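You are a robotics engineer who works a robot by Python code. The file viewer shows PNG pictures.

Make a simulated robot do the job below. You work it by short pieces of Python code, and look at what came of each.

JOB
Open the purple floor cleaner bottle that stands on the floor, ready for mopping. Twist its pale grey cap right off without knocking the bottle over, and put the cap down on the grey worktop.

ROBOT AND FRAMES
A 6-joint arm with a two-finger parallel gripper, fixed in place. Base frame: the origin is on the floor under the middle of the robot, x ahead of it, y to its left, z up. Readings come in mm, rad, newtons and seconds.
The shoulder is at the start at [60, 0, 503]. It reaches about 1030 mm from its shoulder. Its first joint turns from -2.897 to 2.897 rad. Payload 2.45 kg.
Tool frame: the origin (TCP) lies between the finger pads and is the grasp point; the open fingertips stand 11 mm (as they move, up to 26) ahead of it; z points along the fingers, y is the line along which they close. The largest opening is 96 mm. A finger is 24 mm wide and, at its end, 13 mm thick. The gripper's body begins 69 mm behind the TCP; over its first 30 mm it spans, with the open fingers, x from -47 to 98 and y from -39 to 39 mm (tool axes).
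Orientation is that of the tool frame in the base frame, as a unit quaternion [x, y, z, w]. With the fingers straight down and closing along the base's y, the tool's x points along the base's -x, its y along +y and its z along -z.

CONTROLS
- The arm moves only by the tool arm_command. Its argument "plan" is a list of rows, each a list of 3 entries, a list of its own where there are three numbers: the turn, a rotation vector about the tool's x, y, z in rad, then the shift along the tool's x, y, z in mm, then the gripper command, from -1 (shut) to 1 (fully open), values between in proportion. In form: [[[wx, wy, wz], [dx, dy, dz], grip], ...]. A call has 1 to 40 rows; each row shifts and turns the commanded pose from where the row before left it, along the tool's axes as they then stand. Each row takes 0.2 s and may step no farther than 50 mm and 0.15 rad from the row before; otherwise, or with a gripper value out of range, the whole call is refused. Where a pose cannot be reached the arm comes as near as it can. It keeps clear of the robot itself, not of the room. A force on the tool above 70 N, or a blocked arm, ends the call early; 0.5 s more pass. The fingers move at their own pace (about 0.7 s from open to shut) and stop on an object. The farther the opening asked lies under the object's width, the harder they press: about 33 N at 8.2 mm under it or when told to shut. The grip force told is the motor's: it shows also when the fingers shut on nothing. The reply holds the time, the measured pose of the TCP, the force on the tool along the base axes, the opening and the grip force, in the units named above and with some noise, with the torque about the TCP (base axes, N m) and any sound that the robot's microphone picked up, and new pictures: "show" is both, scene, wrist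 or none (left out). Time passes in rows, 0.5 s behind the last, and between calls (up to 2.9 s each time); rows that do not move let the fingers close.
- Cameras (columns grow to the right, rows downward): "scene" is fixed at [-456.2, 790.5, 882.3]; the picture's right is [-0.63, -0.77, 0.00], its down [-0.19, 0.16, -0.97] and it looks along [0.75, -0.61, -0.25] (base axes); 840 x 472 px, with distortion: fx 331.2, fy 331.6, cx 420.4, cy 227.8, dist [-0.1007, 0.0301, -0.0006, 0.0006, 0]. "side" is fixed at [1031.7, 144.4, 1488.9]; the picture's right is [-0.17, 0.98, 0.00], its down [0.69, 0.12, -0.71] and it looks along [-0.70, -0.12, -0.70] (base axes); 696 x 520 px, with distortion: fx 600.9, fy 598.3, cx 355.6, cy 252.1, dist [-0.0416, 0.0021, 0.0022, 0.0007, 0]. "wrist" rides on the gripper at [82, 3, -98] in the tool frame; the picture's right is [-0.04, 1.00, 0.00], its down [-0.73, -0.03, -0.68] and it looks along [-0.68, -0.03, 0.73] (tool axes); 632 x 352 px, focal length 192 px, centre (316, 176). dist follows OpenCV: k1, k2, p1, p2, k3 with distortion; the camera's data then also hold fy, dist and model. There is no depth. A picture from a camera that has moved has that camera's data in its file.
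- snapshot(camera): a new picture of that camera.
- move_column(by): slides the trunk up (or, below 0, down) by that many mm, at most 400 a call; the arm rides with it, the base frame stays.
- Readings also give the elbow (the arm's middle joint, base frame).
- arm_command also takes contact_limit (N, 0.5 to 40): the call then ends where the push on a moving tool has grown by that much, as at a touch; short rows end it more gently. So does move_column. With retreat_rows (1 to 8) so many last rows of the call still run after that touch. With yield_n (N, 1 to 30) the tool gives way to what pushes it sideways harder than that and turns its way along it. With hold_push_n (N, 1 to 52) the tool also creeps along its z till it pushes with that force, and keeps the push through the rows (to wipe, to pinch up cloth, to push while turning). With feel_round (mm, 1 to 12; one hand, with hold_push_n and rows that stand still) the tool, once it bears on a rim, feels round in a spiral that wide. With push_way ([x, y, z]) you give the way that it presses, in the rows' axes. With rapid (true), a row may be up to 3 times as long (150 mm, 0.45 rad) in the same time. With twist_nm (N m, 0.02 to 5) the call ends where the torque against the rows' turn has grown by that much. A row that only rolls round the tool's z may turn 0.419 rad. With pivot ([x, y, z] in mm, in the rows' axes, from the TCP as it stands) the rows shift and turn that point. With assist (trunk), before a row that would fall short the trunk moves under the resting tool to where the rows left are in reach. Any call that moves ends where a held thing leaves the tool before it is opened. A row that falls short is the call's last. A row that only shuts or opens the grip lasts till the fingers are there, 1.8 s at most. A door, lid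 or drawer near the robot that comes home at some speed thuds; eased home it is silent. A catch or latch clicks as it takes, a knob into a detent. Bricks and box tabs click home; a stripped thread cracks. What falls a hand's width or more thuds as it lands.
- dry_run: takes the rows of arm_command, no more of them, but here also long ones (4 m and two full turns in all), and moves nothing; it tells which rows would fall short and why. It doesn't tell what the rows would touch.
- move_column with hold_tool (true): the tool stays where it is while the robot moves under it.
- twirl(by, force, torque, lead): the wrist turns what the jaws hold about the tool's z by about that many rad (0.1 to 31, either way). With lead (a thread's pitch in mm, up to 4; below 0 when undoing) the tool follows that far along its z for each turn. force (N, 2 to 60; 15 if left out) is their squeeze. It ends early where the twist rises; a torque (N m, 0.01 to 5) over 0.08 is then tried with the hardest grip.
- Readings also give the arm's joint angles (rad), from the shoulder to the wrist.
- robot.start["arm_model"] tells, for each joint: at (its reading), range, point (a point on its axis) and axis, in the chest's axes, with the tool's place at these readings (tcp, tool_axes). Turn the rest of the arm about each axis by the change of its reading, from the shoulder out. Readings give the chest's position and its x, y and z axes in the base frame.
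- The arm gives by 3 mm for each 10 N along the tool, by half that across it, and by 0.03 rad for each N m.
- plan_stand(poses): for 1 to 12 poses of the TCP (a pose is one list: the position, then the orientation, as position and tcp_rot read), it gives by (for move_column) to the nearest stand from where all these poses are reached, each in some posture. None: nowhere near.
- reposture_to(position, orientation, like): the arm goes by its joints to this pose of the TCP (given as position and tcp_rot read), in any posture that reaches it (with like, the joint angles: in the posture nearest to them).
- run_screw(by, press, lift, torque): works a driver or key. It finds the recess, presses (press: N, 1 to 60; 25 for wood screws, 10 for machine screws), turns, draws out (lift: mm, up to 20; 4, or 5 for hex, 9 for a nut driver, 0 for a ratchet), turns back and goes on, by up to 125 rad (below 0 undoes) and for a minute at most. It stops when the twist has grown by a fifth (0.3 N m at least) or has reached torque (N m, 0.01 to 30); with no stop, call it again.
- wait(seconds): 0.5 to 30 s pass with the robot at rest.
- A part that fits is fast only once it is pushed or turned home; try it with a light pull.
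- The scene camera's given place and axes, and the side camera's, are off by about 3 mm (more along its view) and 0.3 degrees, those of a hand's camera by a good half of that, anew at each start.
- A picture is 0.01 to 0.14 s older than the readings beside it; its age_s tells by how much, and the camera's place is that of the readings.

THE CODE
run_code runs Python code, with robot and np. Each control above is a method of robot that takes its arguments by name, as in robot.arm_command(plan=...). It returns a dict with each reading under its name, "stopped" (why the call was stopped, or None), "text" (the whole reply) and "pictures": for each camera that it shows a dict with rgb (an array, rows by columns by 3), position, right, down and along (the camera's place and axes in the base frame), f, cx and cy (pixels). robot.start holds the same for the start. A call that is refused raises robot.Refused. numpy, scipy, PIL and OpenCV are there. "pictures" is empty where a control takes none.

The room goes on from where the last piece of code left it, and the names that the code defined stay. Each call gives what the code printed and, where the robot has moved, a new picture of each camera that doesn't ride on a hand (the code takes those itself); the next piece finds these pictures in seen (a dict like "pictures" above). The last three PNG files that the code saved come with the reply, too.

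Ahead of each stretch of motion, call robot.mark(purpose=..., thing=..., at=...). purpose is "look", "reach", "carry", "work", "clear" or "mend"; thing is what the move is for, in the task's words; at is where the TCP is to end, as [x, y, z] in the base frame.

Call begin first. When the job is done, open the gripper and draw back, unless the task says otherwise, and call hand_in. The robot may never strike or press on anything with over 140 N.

Request:
begin()

```text
The code runs in /workdir/runs/start0.
clock: 0.0
position: [366.3, 10.6, 847.5]
tcp_rot: [0.0, 1.0, -0.001, 0.0]
force: [-0.6, -0.1, 0.9]
moment: [0.01, 0.03, 0.02]
grip_width: 96.0
grip_force: 0.2
joint angles: [-0.033, -0.213, 0.0, 1.485, 0.0, 1.869, 0.033]
elbow: [13.0, -3.1, 918.9]
trunk travel left (down, up): [-38.0, 112.0]
chest position: [-0.6, -0.7, 504.2]
chest axes: [[1.0, 0.0, 0.0], [0.0, 1.0, -0.0001], [0.0, 0.0001, 1.0]]
at 0 s; pictures: scene, side
```

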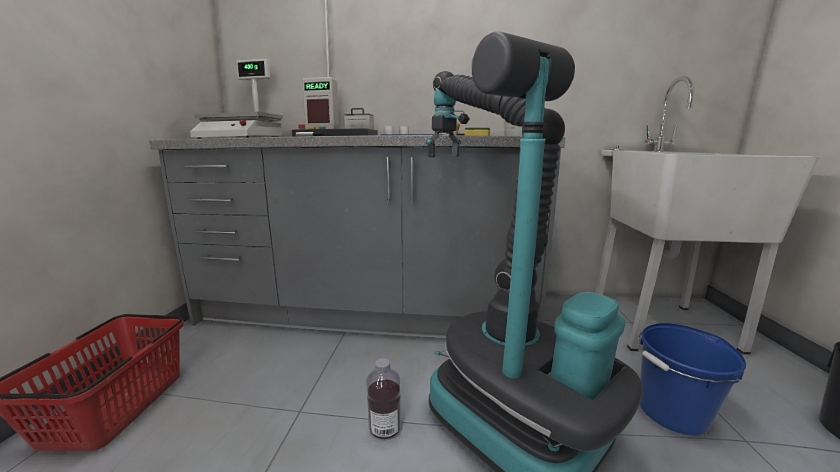

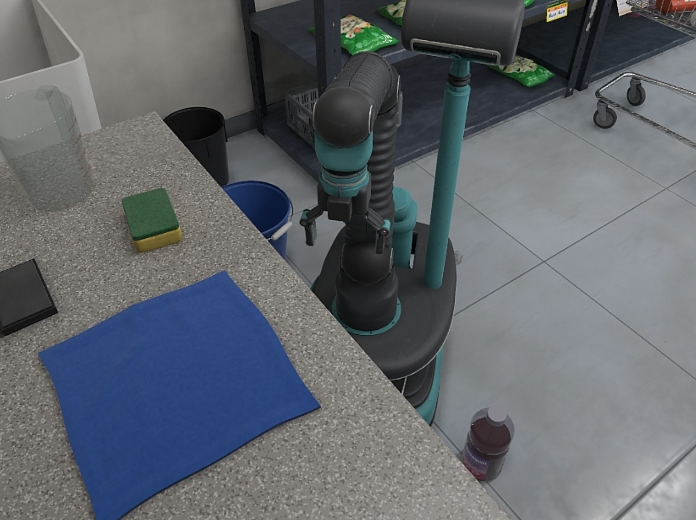

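```python
import cv2, json
from PIL import Image
s=robot.start
print(s.keys())
print(s['text'])
print(s['arm_model'])
for k,p in s['pictures'].items():
    print(k,{a:b for a,b in p.items() if a!='rgb'})
def crop(p,box,sc,name):
    im=Image.fromarray(p['rgb']).crop(box)
    im=im.resize((im.width*sc,im.height*sc),Image.BICUBIC); im.save(name)
crop(s['pictures']['scene'],(340,345,430,445),10,'a.png')
crop(s['pictures']['side'],(440,395,540,495),10,'b.png')
w=robot.snapshot(camera='wrist')
print(w)
Image.fromarray(w['pictures']['wrist']['rgb']).save('w.png')
```

```text
dict_keys(['stopped', 'text', 'clock', 'position', 'tcp_rot', 'force', 'moment', 'grip_width', 'grip_force', 'joint angles', 'elbow', 'trunk travel left (down, up)', 'chest position', 'chest axes', 'pictures', 'arm_model'])
clock: 0.0
position: [366.3, 10.6, 847.5]
tcp_rot: [0.0, 1.0, -0.001, 0.0]
force: [-0.6, -0.1, 0.9]
moment: [0.01, 0.03, 0.02]
grip_width: 96.0
grip_force: 0.2
joint angles: [-0.033, -0.213, 0.0, 1.485, 0.0, 1.869, 0.033]
elbow: [13.0, -3.1, 918.9]
trunk travel left (down, up): [-38.0, 112.0]
chest position: [-0.6, -0.7, 504.2]
chest axes: [[1.0, 0.0, 0.0], [0.0, 1.0, -0.0001], [0.0, 0.0001, 1.0]]
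{'at': [-0.03334, -0.21223, 0.0, 1.48528, 0.0, 1.86872, 0.03334], 'range': [[-2.86234, 2.86234], [-1.46608, 2.05949], [0.0, 0.0], [0.03491, 2.56563], [-2.86234, 2.86234], [-2.00713, 2.00713], [-3.00197, 3.00197]], 'point': [[60.0, 0.0, -174.9], [60.0, 0.0, 0.1], [33.7, -0.9, 122.1], [11.5, -1.7, 415.2], [117.2, 1.8, 489.5], [366.7, 10.1, 566.2], [366.7, 10.1, 496.2]], 'axis': [[0.0, 0.0001, -1.0], [-0.0333, 0.9994, 0.0001], [0.0, 0.0, 0.0], [-0.0333, 0.9994, 0.0001], [0.9554, 0.0318, 0.2935], [-0.0332, 0.9994, 0.0], [0.0, 0.0, -1.0]], 'slides': [False, False, False, False, False, False, False], 'tcp': [366.7, 10.1, 344.6], 'tool_axes': [[-1.0, 0.0001, 0.0], [0.0001, 1.0, 0.0], [0.0, 0.0, -1.0]]}
scene {'position': array([-456.2,  790.5,  882.3]), 'right': array([-0.6339, -0.7734,  0.    ]), 'down': array([-0.1939,  0.1589, -0.9681]), 'along': array([ 0.7487, -0.6137, -0.2507]), 'f': 331.2, 'cx': 420.4, 'cy': 227.8, 'fy': 331.6, 'dist': array([-0.1007,  0.0301, -0.0006,  0.0006,  0.    ]), 'model': 'radial', 'age_s': 0.043}
wrist {'position': array([283.7,  12.2, 946.3]), 'right': array([3.990e-02, 9.992e-01, 2.000e-04]), 'down': array([ 0.7341, -0.0295,  0.6784]), 'along': array([ 0.6778, -0.027 , -0.7347]), 'f': 191.8, 'cx': 316.0, 'cy': 176.0, 'age_s': 0.026}
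side {'position': array([1031.7,  144.4, 1488.9]), 'right': array([-0.1729,  0.9849,  0.    ]), 'down': array([ 0.6907,  0.1212, -0.7129]), 'along': array([-0.7021, -0.1233, -0.7013]), 'f': 600.9, 'cx': 355.6, 'cy': 252.1, 'fy': 598.3, 'dist': array([-0.0416,  0.0021,  0.0022,  0.0007,  0.    ]), 'model': 'radial', 'age_s': 0.019}
{'stopped': None, 'text': 'taken', 'taken': '', 'pictures': {'wrist': {'position': array([283.7,  12.2, 946.3]), 'right': array([3.990e-02, 9.992e-01, 2.000e-04]), 'down': array([ 0.7341, -0.0295,  0.6784]), 'along': array([ 0.6778, -0.027 , -0.7347]), 'f': 191.8, 'cx': 316.0, 'cy': 176.0, 'age_s': 0.026, 'rgb': array([[[ 74,  77,  76],
        [ 74,  76,  76],
        [ 75,  75,  75],
        ...,
        [157, 154, 151],
        [157, 153, 150],
        [156, 152, 150]],

       [[ 75,  77,  76],
        [ 75,  76,  75],
        [ 75,  76,  75],
        ...,
        [156, 153, 150],
        [156, 153, 150],
        [157, 153, 151]],

       [[ 74,  75,  74],
        [ 76,  77,  75],
        [ 75,  75,  74],
        ...,
        [156, 152, 150],
        [156, 152, 150],
        [157, 153, 151]],

       ...,

       [[179, 153,  76],
        [178, 151,  75],
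        [177, 150,  74],
        ...,
        [145, 137, 126],
        [145, 138, 127],
        [146, 138, 127]],

       [[178, 152,  73],
        [176, 150,  71],
        [176, 149,  71],
        ...,
        [145, 138, 128],
        [146, 138, 128],
        [147, 139, 129]],

       [[190, 164,  85],
        [187, 161,  81],
        [185, 158,  79],
        ...,
        [145, 137, 128],
        [147, 139, 128],
        [146, 139, 128]]], shape=(352, 632, 3), dtype=uint8)}}}
at 0 s; pictures: a.png, b.png, w.png
```

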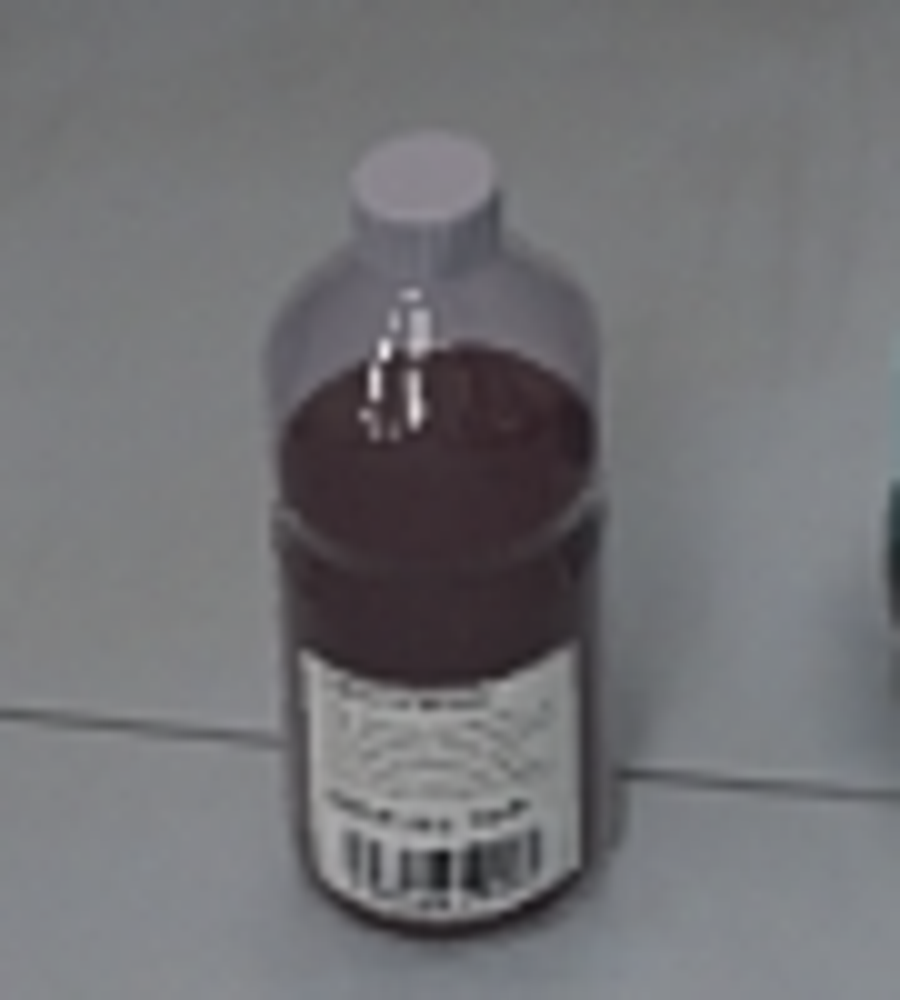

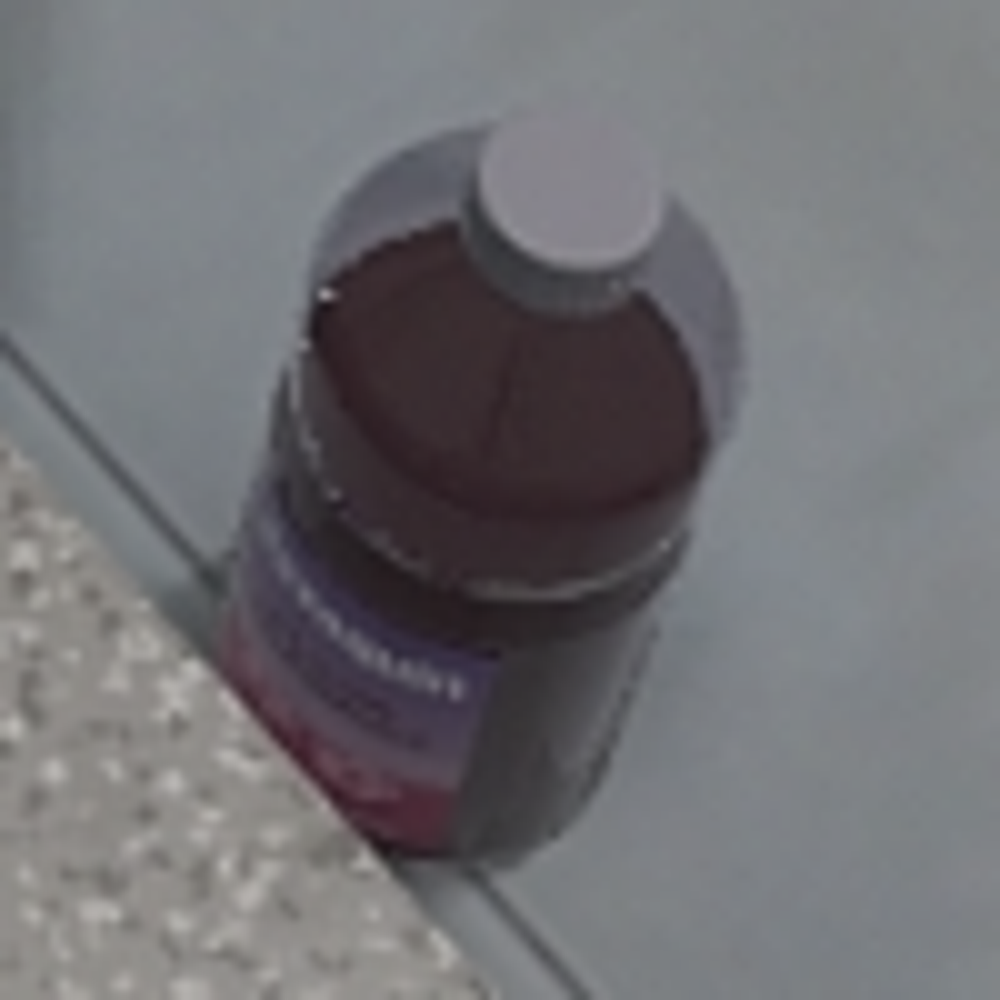

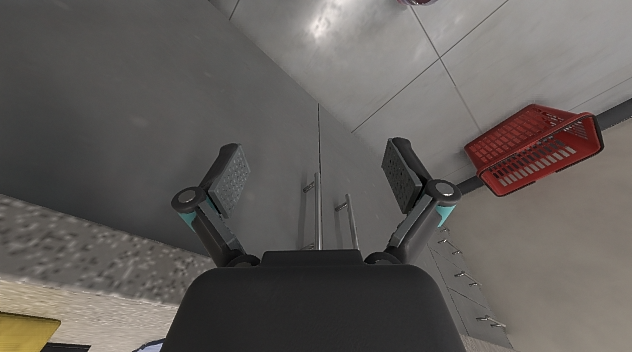

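```python
from scipy.spatial.transform import Rotation as Rot
P=s['pictures']
def ray(p,u,v):
    K=np.array([[p['f'],0,p['cx']],[0,p.get('fy',p['f']),p['cy']],[0,0,1]])
    d=np.array(p.get('dist',np.zeros(5)),float)
    x,y=cv2.undistortPointsIter(np.array([[[u,v]]],float),K,d,None,None,(cv2.TERM_CRITERIA_COUNT|cv2.TERM_CRITERIA_EPS,100,1e-10))[0,0]
    r=x*np.array(p['right'])+y*np.array(p['down'])+np.array(p['along'])
    return np.array(p['position']),r/np.linalg.norm(r)
def proj(p,X):
    X=np.atleast_2d(X)-p['position']
    C=np.stack([X@p['right'],X@p['down'],X@p['along']],1)
    K=np.array([[p['f'],0,p['cx']],[0,p.get('fy',p['f']),p['cy']],[0,0,1]])
    d=np.array(p.get('dist',np.zeros(5)),float)
    return cv2.projectPoints(C,np.zeros(3),np.zeros(3),K,d)[0][:,0]
def tri(rs):
    A=np.zeros((3,3));b=np.zeros(3)
    for o,d in rs:
        M=np.eye(3)-np.outer(d,d);A+=M;b+=M@o
    X=np.linalg.solve(A,b)
    return X,[np.linalg.norm(np.cross(X-o,d)) for o,d in rs]
def onz(p,u,v,z):
    o,d=ray(p,u,v); return o+d*(z-o[2])/d[2]
sc,sd,wr=P['scene'],P['side'],P['wrist']
cap,e=tri([ray(sc,340+42.5-.5,345+17.7-.5),ray(sd,440+57.2-.5,395+18.3-.5)])
print(cap,e)
for p,w in((sc,14.4),(sd,18.8)):
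    print('cap dia',w*((cap-p['position'])@p['along'])/p['f'])
print('bottom front',onz(sc,340+44,345+93.5,0))
for z in (860,880,900,920):
    print(z,[onz(sd,u,v,z).round() for u,v in[(156,112),(300,280),(505,515)]],[onz(sc,u,v,z).round() for u,v in[(150,141),(564,138)]])
crop(sc,(130,40,600,200),3,'a.png')
crop(sd,(0,0,696,520),2,'b.png')
crop(sc,(330,250,680,472),4,'c.png')
```

```text
[262.9791054  343.87755091 252.10695128] [np.float64(4.256851880130362), np.float64(4.2568518801303865)]
cap dia 42.196999588387314
cap dia 43.25302525400079
bottom front [229.35375368 375.36888353   0.        ]
860 [array([  78., -425.,  860.]), array([472., -34., 860.]), array([760., 254., 860.])] [array([-2005.,   771.,   860.]), array([-1105.,  2039.,   860.])]
880 [array([ 109., -407.,  880.]), array([490., -29., 880.]), array([768., 250., 880.])] [array([-616.,  788.,  880.]), array([-523.,  919.,  880.])]
900 [array([ 139., -389.,  900.]), array([507., -23., 900.]), array([777., 247., 900.])] [array([773., 806., 900.]), array([  59., -200.,  900.])]
920 [array([ 169., -370.,  920.]), array([525., -17., 920.]), array([786., 243., 920.])] [array([2161.,  823.,  920.]), array([  641., -1320.,   920.])]
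at 0 s; pictures: a.png, b.png, c.png
```

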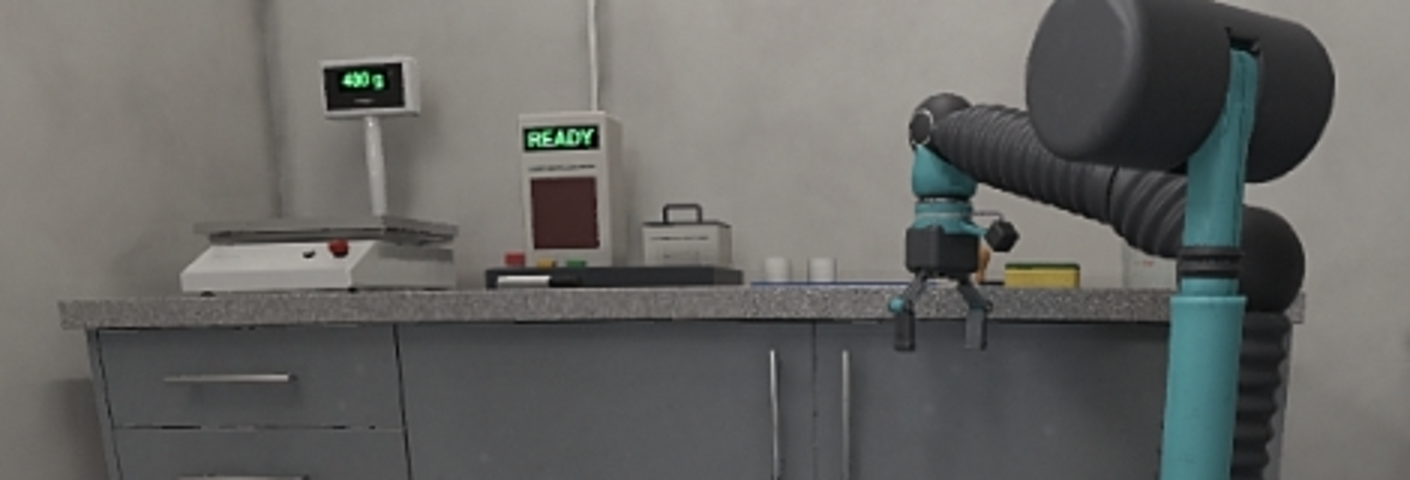

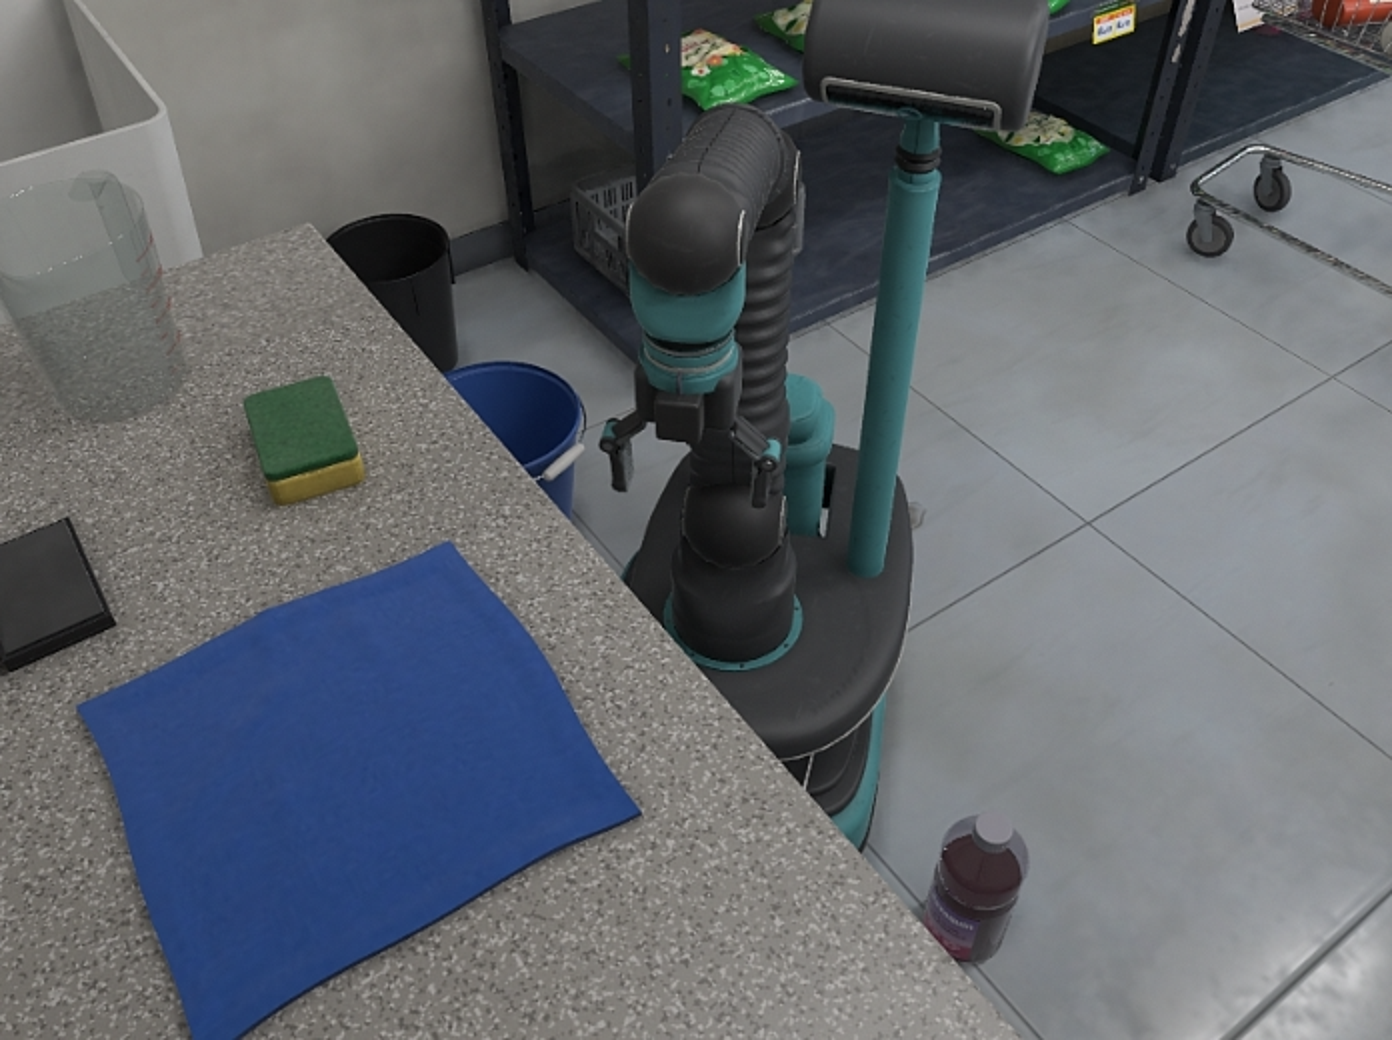

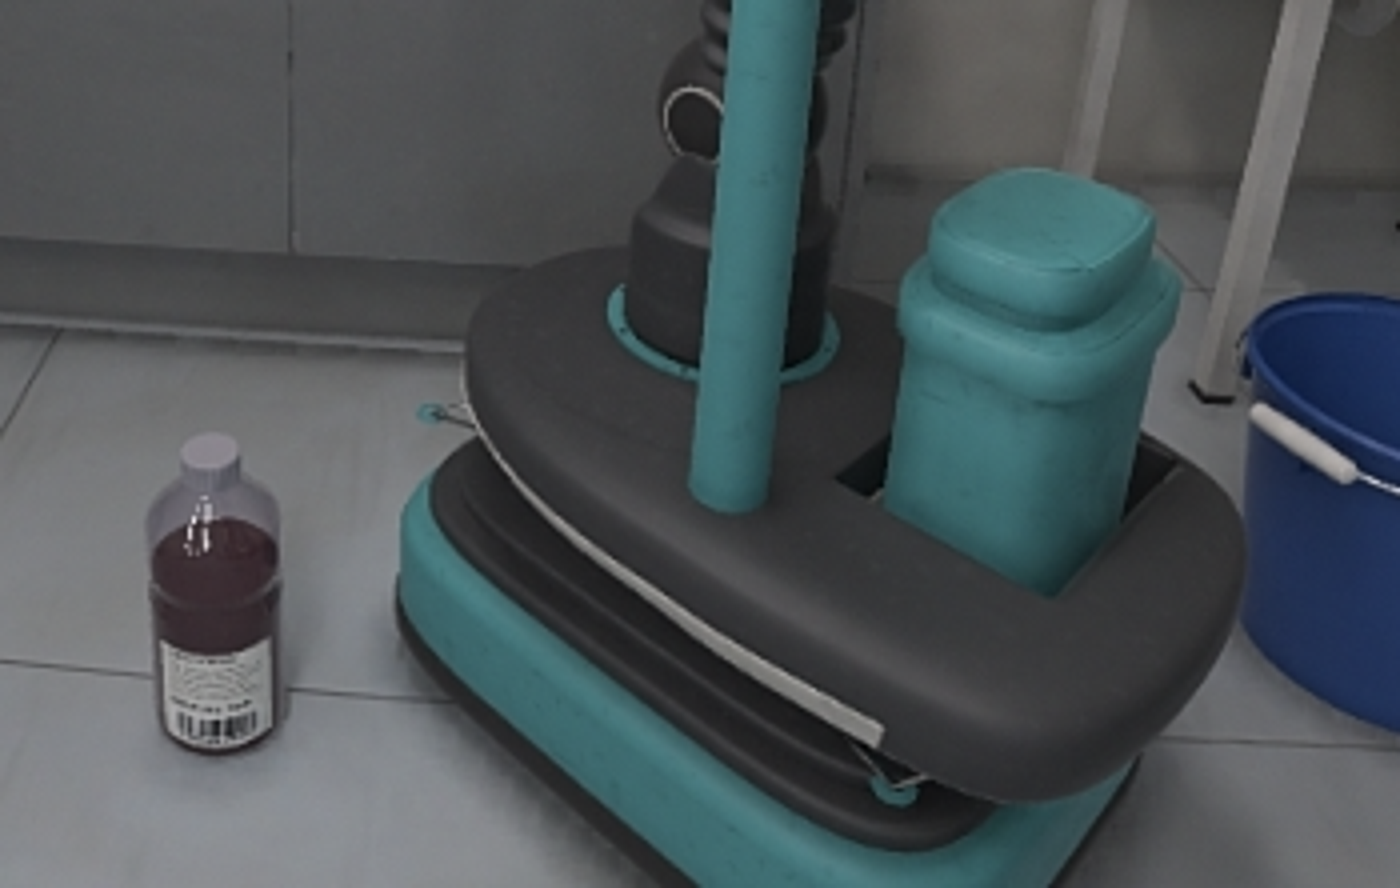

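```python
def topview(p,z,x0,x1,y0,y1,res,name):
    xs=np.arange(x1,x0,-res); ys=np.arange(y1,y0,-res)
    X,Y=np.meshgrid(xs,ys,indexing='ij')
    uv=proj(p,np.stack([X.ravel(),Y.ravel(),np.full(X.size,z)],1).astype(float)).reshape(*X.shape,2).astype(np.float32)
    im=cv2.remap(p['rgb'],uv[...,0],uv[...,1],cv2.INTER_LINEAR).copy()
    for x in range(int(np.ceil(x0/100))*100,x1,100):
        r=int((x1-x)/res); cv2.line(im,(0,r),(im.shape[1],r),(255,255,0),1); cv2.putText(im,'x%d'%x,(2,r-2),0,.45,(255,0,0),1)
    for y in range(int(np.ceil(y0/100))*100,y1,100):
        c=int((y1-y)/res); cv2.line(im,(c,0),(c,im.shape[0]),(255,255,0),1); cv2.putText(im,'y%d'%y,(c+2,12),0,.45,(255,0,0),1)
    Image.fromarray(im).save(name)
topview(sd,900,50,850,-600,300,1.0,'a.png')
print('corner',tri([ray(sd,155.5,111.5),ray(sc,564.5,137.5)]))
print('pole base',tri([ray(sd,433,283),ray(sc,512.5,373)]))
print('pole ring',tri([ray(sd,459,80),ray(sc,533,128)]))
print('base outline floor',[onz(sc,330+u/4,250+v/4,20).round() for u,v in [(397,590),(405,635),(660,885)]])
print('deck outline',[onz(sd,u/2,v/2,300).round() for u,v in [(790,758),(850,735),(890,680),(910,600),(912,520)]])
def pose(r): return np.array(r['position'],float),Rot.from_quat(r['tcp_rot'])
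def Rdown(yaw):  # yaw: azimuth of tool x
    c,s_=np.cos(yaw),np.sin(yaw)
    return Rot.from_matrix(np.array([[c,s_,0],[s_,-c,0],[0,0,-1]]).T)
def rows_from(p0,R0,poses,grips):
    rows=[]
    if np.isscalar(grips): grips=[grips]*len(poses)
    for (p,R),g in zip(poses,grips):
        rows.append([(R0.inv()*R).as_rotvec().tolist(),R0.inv().apply(np.array(p)-p0).tolist(),float(g)])
        p0,R0=np.array(p,float),R
    return rows
print(Rdown(np.pi).as_quat())
q=Rdown(np.radians(85)).as_quat().tolist()
print(robot.plan_stand(poses=[[263,344,255]+q,[263,344,400]+q])['text'])
print(robot.plan_stand(poses=[[263,344,255]+q,[450,-170,980]+Rdown(np.pi).as_quat().tolist()])['text'])
p0,R0=pose(s)
N=16
ps=[(p0+(np.array([263,344,380])-p0)*t,Rdown(np.pi+(np.radians(85)-np.pi)*t)) for t in np.linspace(0,1,N+1)[1:]]
print(robot.dry_run(plan=rows_from(p0,R0,ps,1))['text'])
```

```text
corner (array([ 150.91928792, -382.19082293,  906.67630945]), [np.float64(1.9035533475722513), np.float64(1.9035533475724535)])
pole base (array([-60.65977436, 160.82643826, 317.13871462]), [np.float64(1.0771009514095848), np.float64(1.0771009514094898)])
pole ring (array([-55.54557912, 158.09463239, 912.82806595]), [np.float64(1.1186930310916534), np.float64(1.1186930310915073)])
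base outline floor [array([258., 165.,  20.]), array([214., 194.,  20.]), array([-71., 211.,  20.])]
deck outline [array([241.,  98., 300.]), array([197., 164., 300.]), array([108., 205., 300.]), array([-27., 222., 300.]), array([-176.,  216.,  300.])]
[6.123234e-17 1.000000e+00 0.000000e+00 0.000000e+00]
by: 0.0
by: 100.0
every row is in reach
at 0 s; pictures: scene, side, a.png
```

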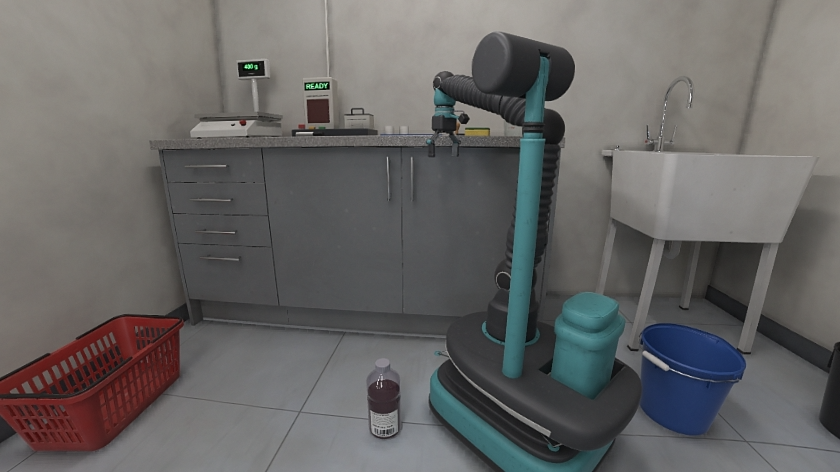

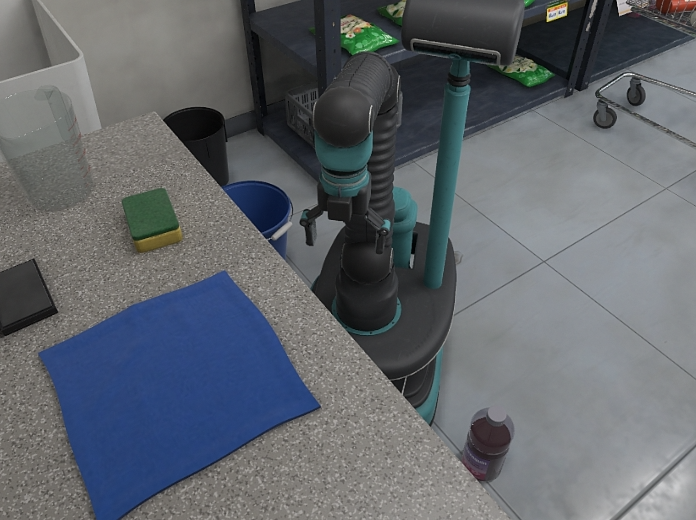

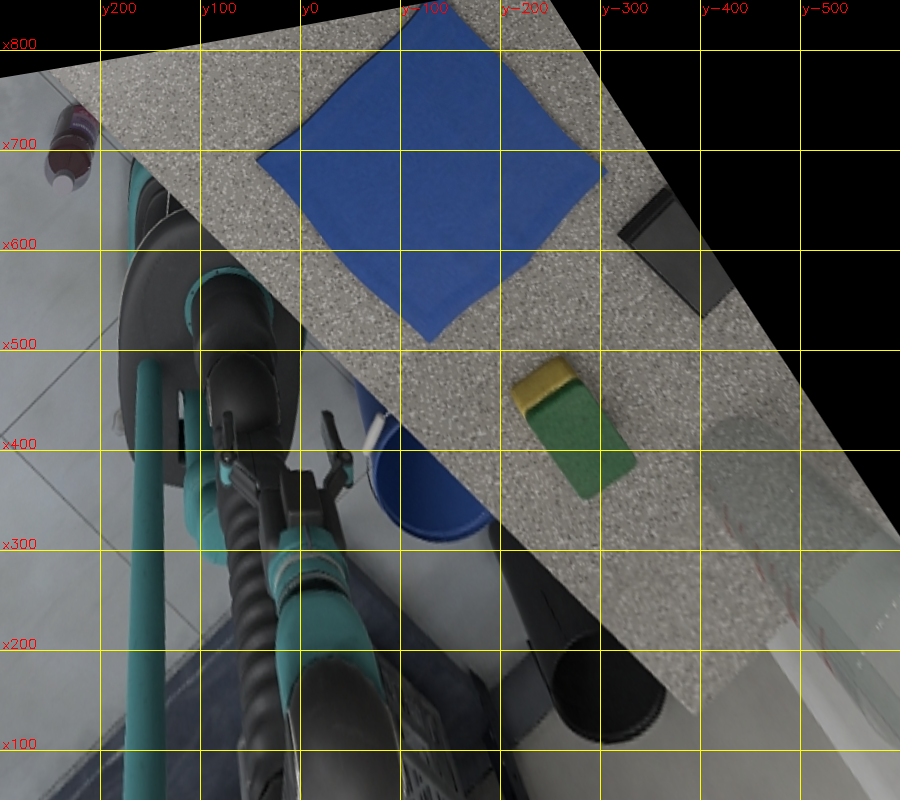

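```python
def G(w): return w/48-1
def ease(N,a=0.25):
    t=np.linspace(0,1,N*20+1); v=np.minimum(1,np.minimum(t,1-t)/a); c=np.concatenate([[0],np.cumsum((v[1:]+v[:-1])/2)]); c/=c[-1]
    return c[20::20]
def show(r): print(r['text'])
yaw0=np.radians(80)
tgt=np.array([263,344,320.])
N=20
ps=[]
for t in ease(N):
    th=1-(1-t)**1.6
    p=p0+(tgt-p0)*np.array([th,th,t])
    ps.append((p,Rdown(np.pi+(yaw0-np.pi)*t)))
rows=rows_from(p0,R0,ps,[1]*8+[G(70)]*12)
print(max(np.linalg.norm(r[1]) for r in rows),max(np.linalg.norm(r[0]) for r in rows))
d=robot.dry_run(plan=rows); print(d['text'])
if 'every row' in d['text']:
    robot.mark(purpose='reach',thing='pale grey cap',at=tgt.tolist())
    r=robot.arm_command(plan=rows,show='wrist'); show(r)
    cmd_p,cmd_R=ps[-1]
    w1=r['pictures']['wrist']; crop(w1,(0,0,632,352),2,'w.png')
```

```text
47.92742636617489 0.1163552834662889
every row is in reach
clock: 4.4
position: [263.3, 344.7, 320.5]
tcp_rot: [0.766, 0.643, 0.002, -0.001]
force: [0.2, 0.0, -0.2]
moment: [-0.02, -0.01, 0.01]
grip_width: 70.1
grip_force: 0.0
joint angles: [-1.037, 0.396, 0.0, 2.3, 0.0, 0.44, 2.78]
elbow: [162.5, 170.4, 871.5]
joints allow a turn about the tool's z of: [0.175, -5.76]
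trunk travel left (down, up): [-38.0, 112.0]
chest position: [-0.6, -0.6, 504.2]
chest axes: [[1.0, 0.0, 0.0], [0.0, 1.0, -0.0003], [0.0, 0.0003, 1.0]]
at 4 s; pictures: scene, side, w.png
```

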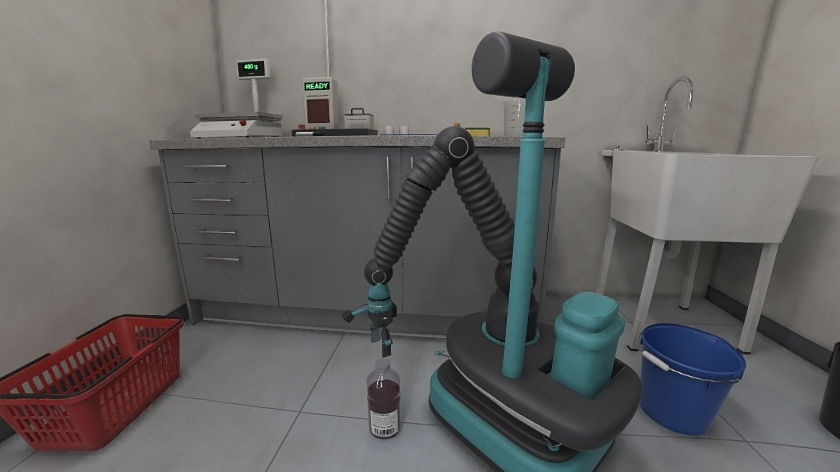

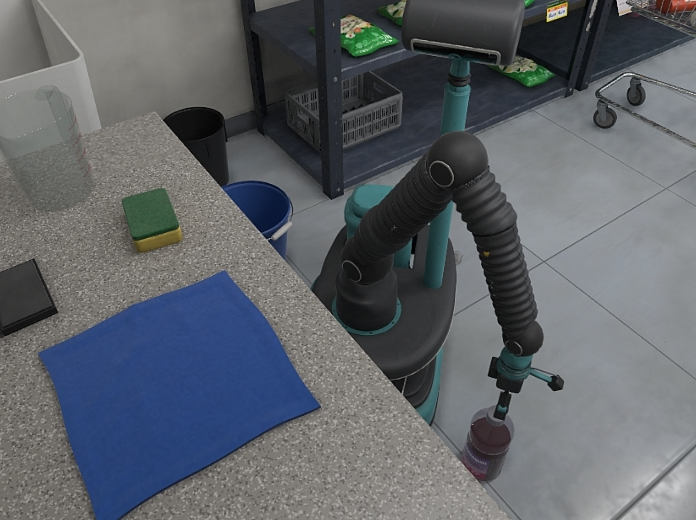

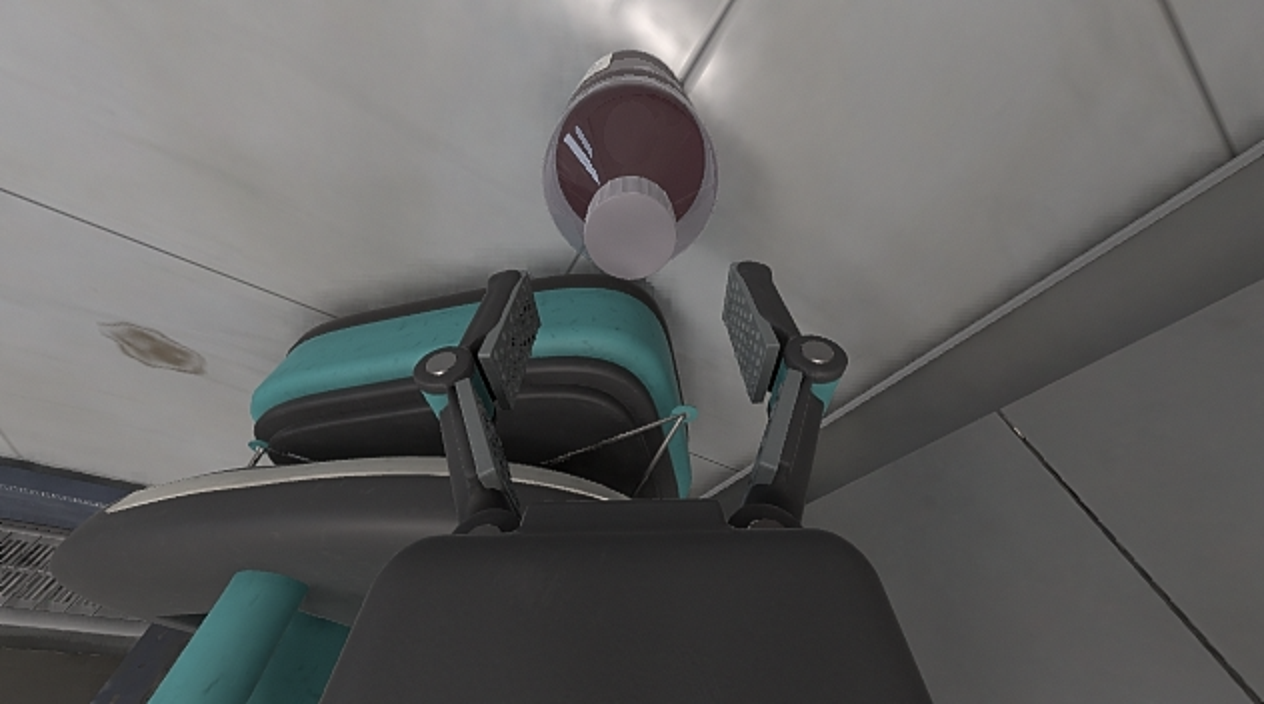

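```python
print({a:b for a,b in w1.items() if a!='rgb'})
crop(w1,(275,75,355,155),12,'a.png')
crop(seen['scene'],(335,280,435,390),9,'b.png')
crop(seen['side'],(470,340,580,450),9,'c.png')
```

```text
{'position': array([281.2, 423.1, 417.1]), 'right': array([ 0.9773, -0.2118,  0.002 ]), 'down': array([-0.1573, -0.7196,  0.6764]), 'along': array([-0.1418, -0.6613, -0.7365]), 'f': 191.8, 'cx': 316.0, 'cy': 176.0, 'age_s': 0.045}
at 4 s; pictures: a.png, b.png, c.png
```

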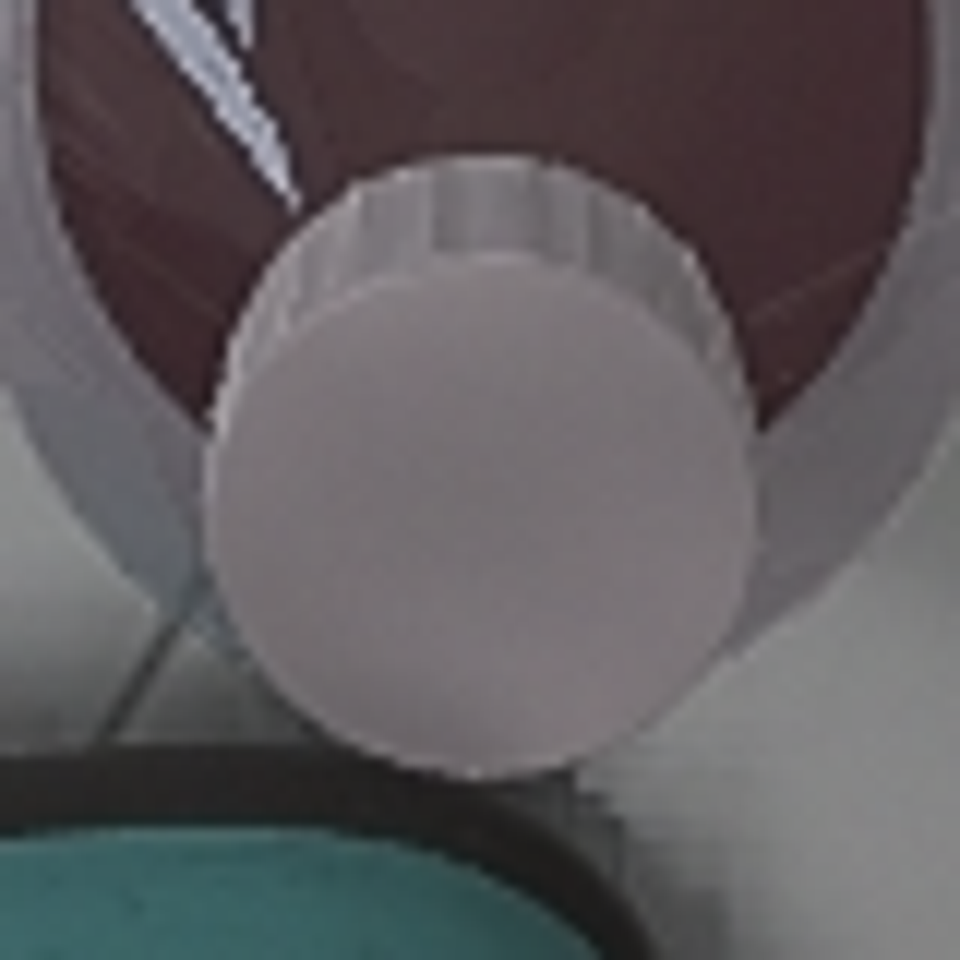

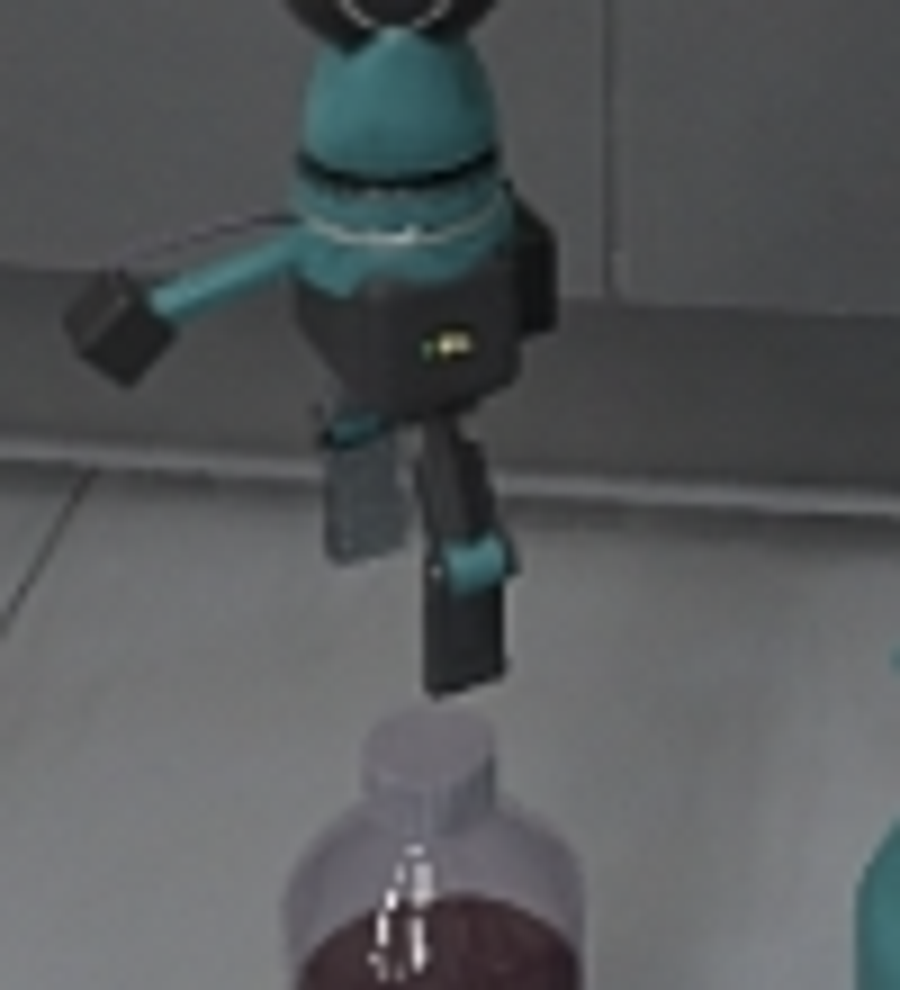

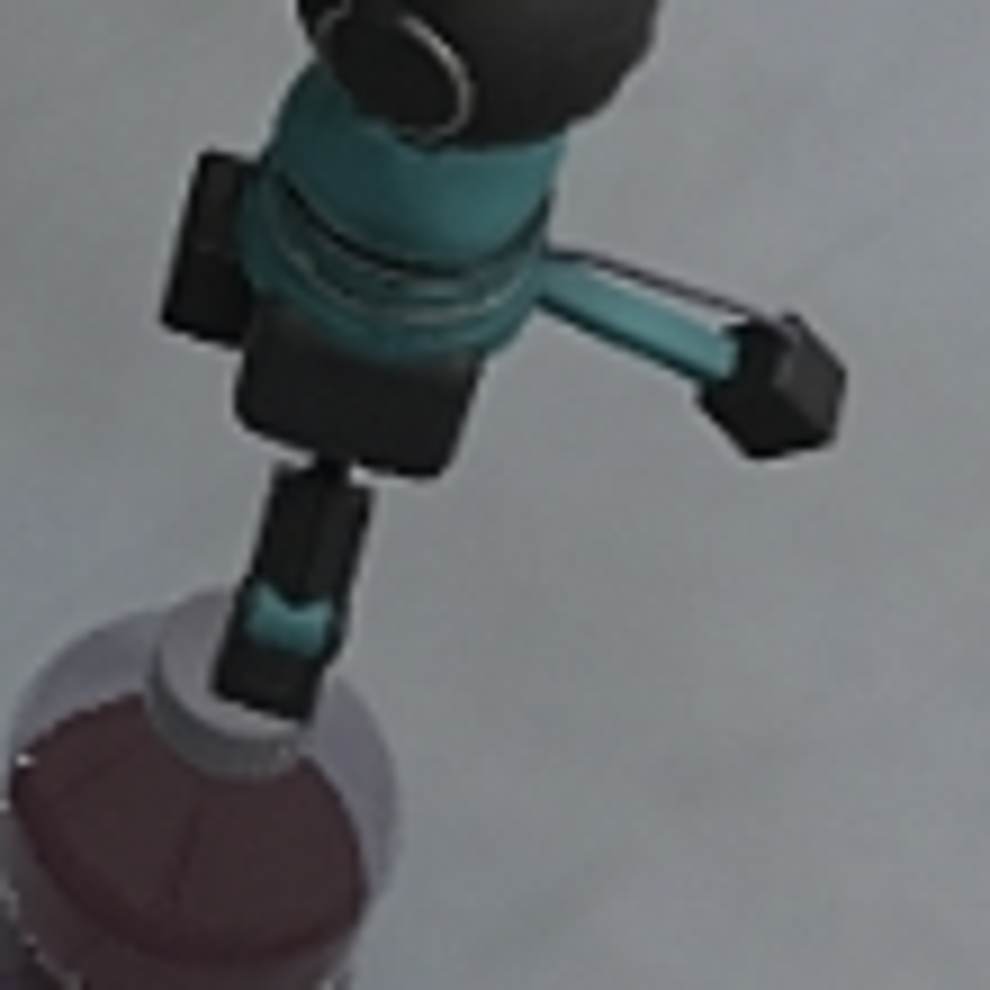

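```python
from scipy.optimize import least_squares
rim=np.array([(205,510),(222,605),(275,690),(360,752),(480,779),(590,755),(670,705),(735,610),(756,510),(735,410),(660,312),(570,264),(480,252),(380,272),(290,330),(228,415)])/12+[275-.5,75-.5]
low=np.array([(480,153),(400,167),(330,205),(270,272),(560,165),(640,203),(700,268)])/12+[275-.5,75-.5]
def circ(pts):
    f=least_squares(lambda c:np.hypot(pts[:,0]-c[0],pts[:,1]-c[1])-c[2],[*pts[:,:2].mean(0),20]); return f.x.round(2),np.std(f.fun).round(2)
for off in (0,.5):
  for z in (244,248,252,256):
    print(off,z,circ(np.array([onz(w1,u+off,v+off,z) for u,v in rim])))
for z in (228,230,232,234,236):
    c=circ(np.array([onz(w1,u,v,252) for u,v in rim]))[0]
    pts=np.array([onz(w1,u,v,z) for u,v in low]); print(z,np.hypot(pts[:,0]-c[0],pts[:,1]-c[1]).round(1))
c=circ(np.array([onz(w1,u,v,252) for u,v in rim]))[0]
uv=proj(w1,[c[0],c[1],252.])[0]
rs=[ray(sc,382,362.2),ray(sd,496.7,412.8),ray(w1,*uv)]
print(tri(rs),tri([rs[0],rs[2]]),tri(rs[1:]))
pp,RR=pose(r)
for tz in (15,20,25):
    tips=np.array([pp+RR.apply([x,y,tz]) for x in (-12,12) for y in (-35,35)])
    print(tz,'wrist',((proj(w1,tips)+.5)*2).round().tolist(),'scene',((proj(sc,tips)+.5-[335,280])*9).round().tolist(),'side',((proj(sd,tips)+.5-[470,340])*9).round().tolist())
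crop(w1,(200,120,430,215),6,'a.png')
```

```text
0 244 (array([262.29, 340.58,  22.2 ]), np.float64(0.21))
0 248 (array([262.73, 342.49,  21.68]), np.float64(0.2))
0 252 (array([263.17, 344.4 ,  21.17]), np.float64(0.2))
0 256 (array([263.61, 346.3 ,  20.66]), np.float64(0.19))
0.5 244 (array([262.65, 339.97,  22.26]), np.float64(0.21))
0.5 248 (array([263.08, 341.9 ,  21.74]), np.float64(0.21))
0.5 252 (array([263.51, 343.82,  21.23]), np.float64(0.2))
0.5 256 (array([263.94, 345.74,  20.72]), np.float64(0.2))
228 [20.3 20.3 20.3 20.4 20.3 20.8 21. ]
230 [20.9 20.9 20.8 20.7 21.  21.2 21.3]
232 [21.6 21.5 21.3 21.  21.6 21.7 21.6]
234 [22.2 22.1 21.8 21.3 22.2 22.2 21.9]
236 [22.8 22.7 22.3 21.6 22.8 22.7 22.2]
(array([263.0305124 , 344.0215968 , 251.96401282]), [np.float64(4.089020047257516), np.float64(4.426384479780154), np.float64(0.35737597831239387)]) (array([263.63803726, 346.76141757, 253.09670512]), [np.float64(1.6712954297670235), np.float64(1.671295429766948)]) (array([261.28958781, 341.68544173, 249.67019864]), [np.float64(2.1295953133090904), np.float64(2.129595313308992)])
15 wrist [[539.0, 336.0], [725.0, 330.0], [525.0, 282.0], [734.0, 274.0]] scene [[510.0, 650.0], [423.0, 541.0], [440.0, 672.0], [357.0, 560.0]] side [[276.0, 433.0], [224.0, 663.0], [370.0, 461.0], [322.0, 692.0]]
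20 wrist [[541.0, 328.0], [722.0, 322.0], [528.0, 274.0], [731.0, 267.0]] scene [[510.0, 664.0], [424.0, 553.0], [441.0, 686.0], [357.0, 573.0]] side [[273.0, 444.0], [221.0, 674.0], [367.0, 471.0], [318.0, 703.0]]
25 wrist [[544.0, 320.0], [720.0, 314.0], [530.0, 266.0], [728.0, 259.0]] scene [[511.0, 677.0], [424.0, 566.0], [441.0, 699.0], [358.0, 586.0]] side [[270.0, 455.0], [218.0, 684.0], [363.0, 482.0], [315.0, 713.0]]
at 4 s; pictures: a.png
```

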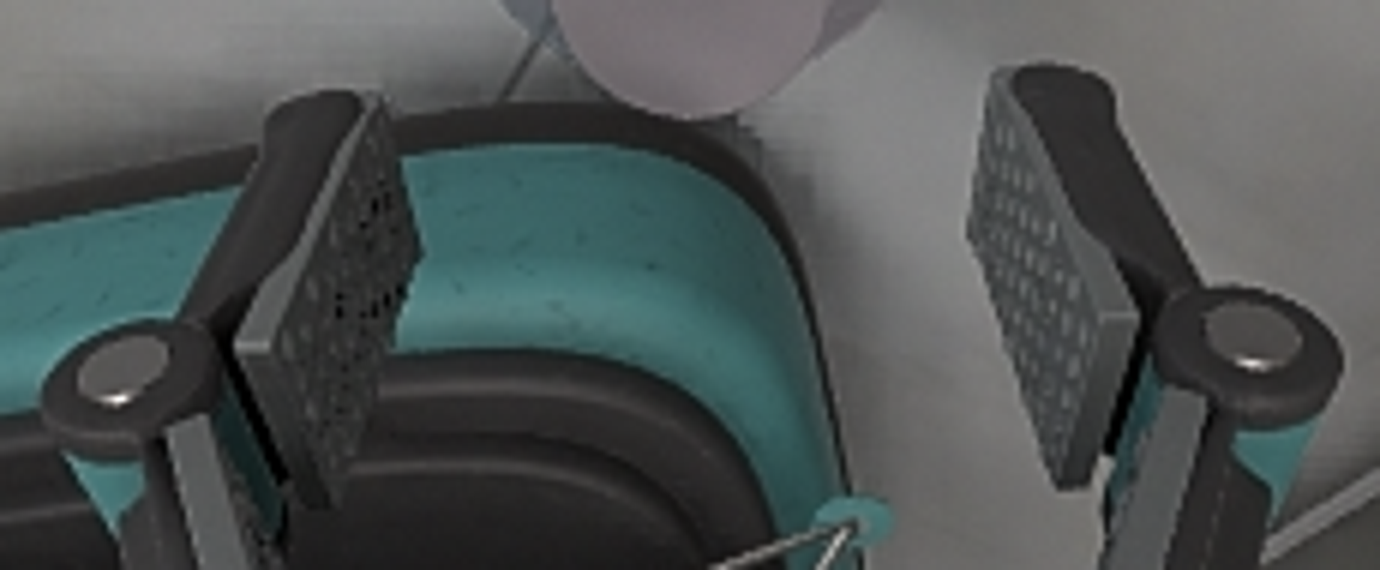

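```python
tgt=np.array([263.0,343.8,260.])
ps=[(cmd_p+(tgt-cmd_p)*t,cmd_R) for t in ease(6,.4)]
rows=rows_from(cmd_p,cmd_R,ps,G(56))+[[[0,0,0],[0,0,0],G(56)],[[0,0,0],[0,0,0],-1],[[0,0,0],[0,0,0],-1],[[0,0,0],[0,0,0],-1]]
robot.mark(purpose='reach',thing='pale grey cap',at=tgt.tolist())
r=robot.arm_command(plan=rows,show='both'); show(r)
def views(r):
    p=r['pictures']
    w=p['wrist'] if 'wrist' in p else robot.snapshot(camera='wrist')['pictures']['wrist']
    a=robot.snapshot(camera='scene')['pictures']['scene']; b=robot.snapshot(camera='side')['pictures']['side']
    crop(w,(0,0,632,352),2,'w.png')
    A=Image.fromarray(a['rgb']).crop((340,325,430,445)).resize((720,960),Image.BICUBIC)
    B=Image.fromarray(b['rgb']).crop((445,375,535,495)).resize((720,960),Image.BICUBIC)
    Image.fromarray(np.hstack([A,B])).save('a.png')
views(r)
```

```text
clock: 7.3
position: [262.7, 345.4, 260.8]
tcp_rot: [0.766, 0.643, 0.002, 0.0]
force: [0.3, -0.6, 0.6]
mean force: [0.03, -0.25, 0.21]
moment: [0.01, -0.05, -0.01]
grip_width: 43.1
grip_force: 32.6
joint angles: [-1.038, 0.546, 0.0, 2.302, -0.003, 0.29, 2.787]
elbow: [185.6, 215.4, 837.5]
joints allow a turn about the tool's z of: [0.175, -5.76]
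trunk travel left (down, up): [-38.0, 112.0]
chest position: [-0.6, -0.6, 504.2]
chest axes: [[1.0, 0.0, 0.0], [0.0, 1.0, -0.0003], [0.0, 0.0003, 1.0]]
at 7 s; pictures: scene, side, w.png, a.png
```

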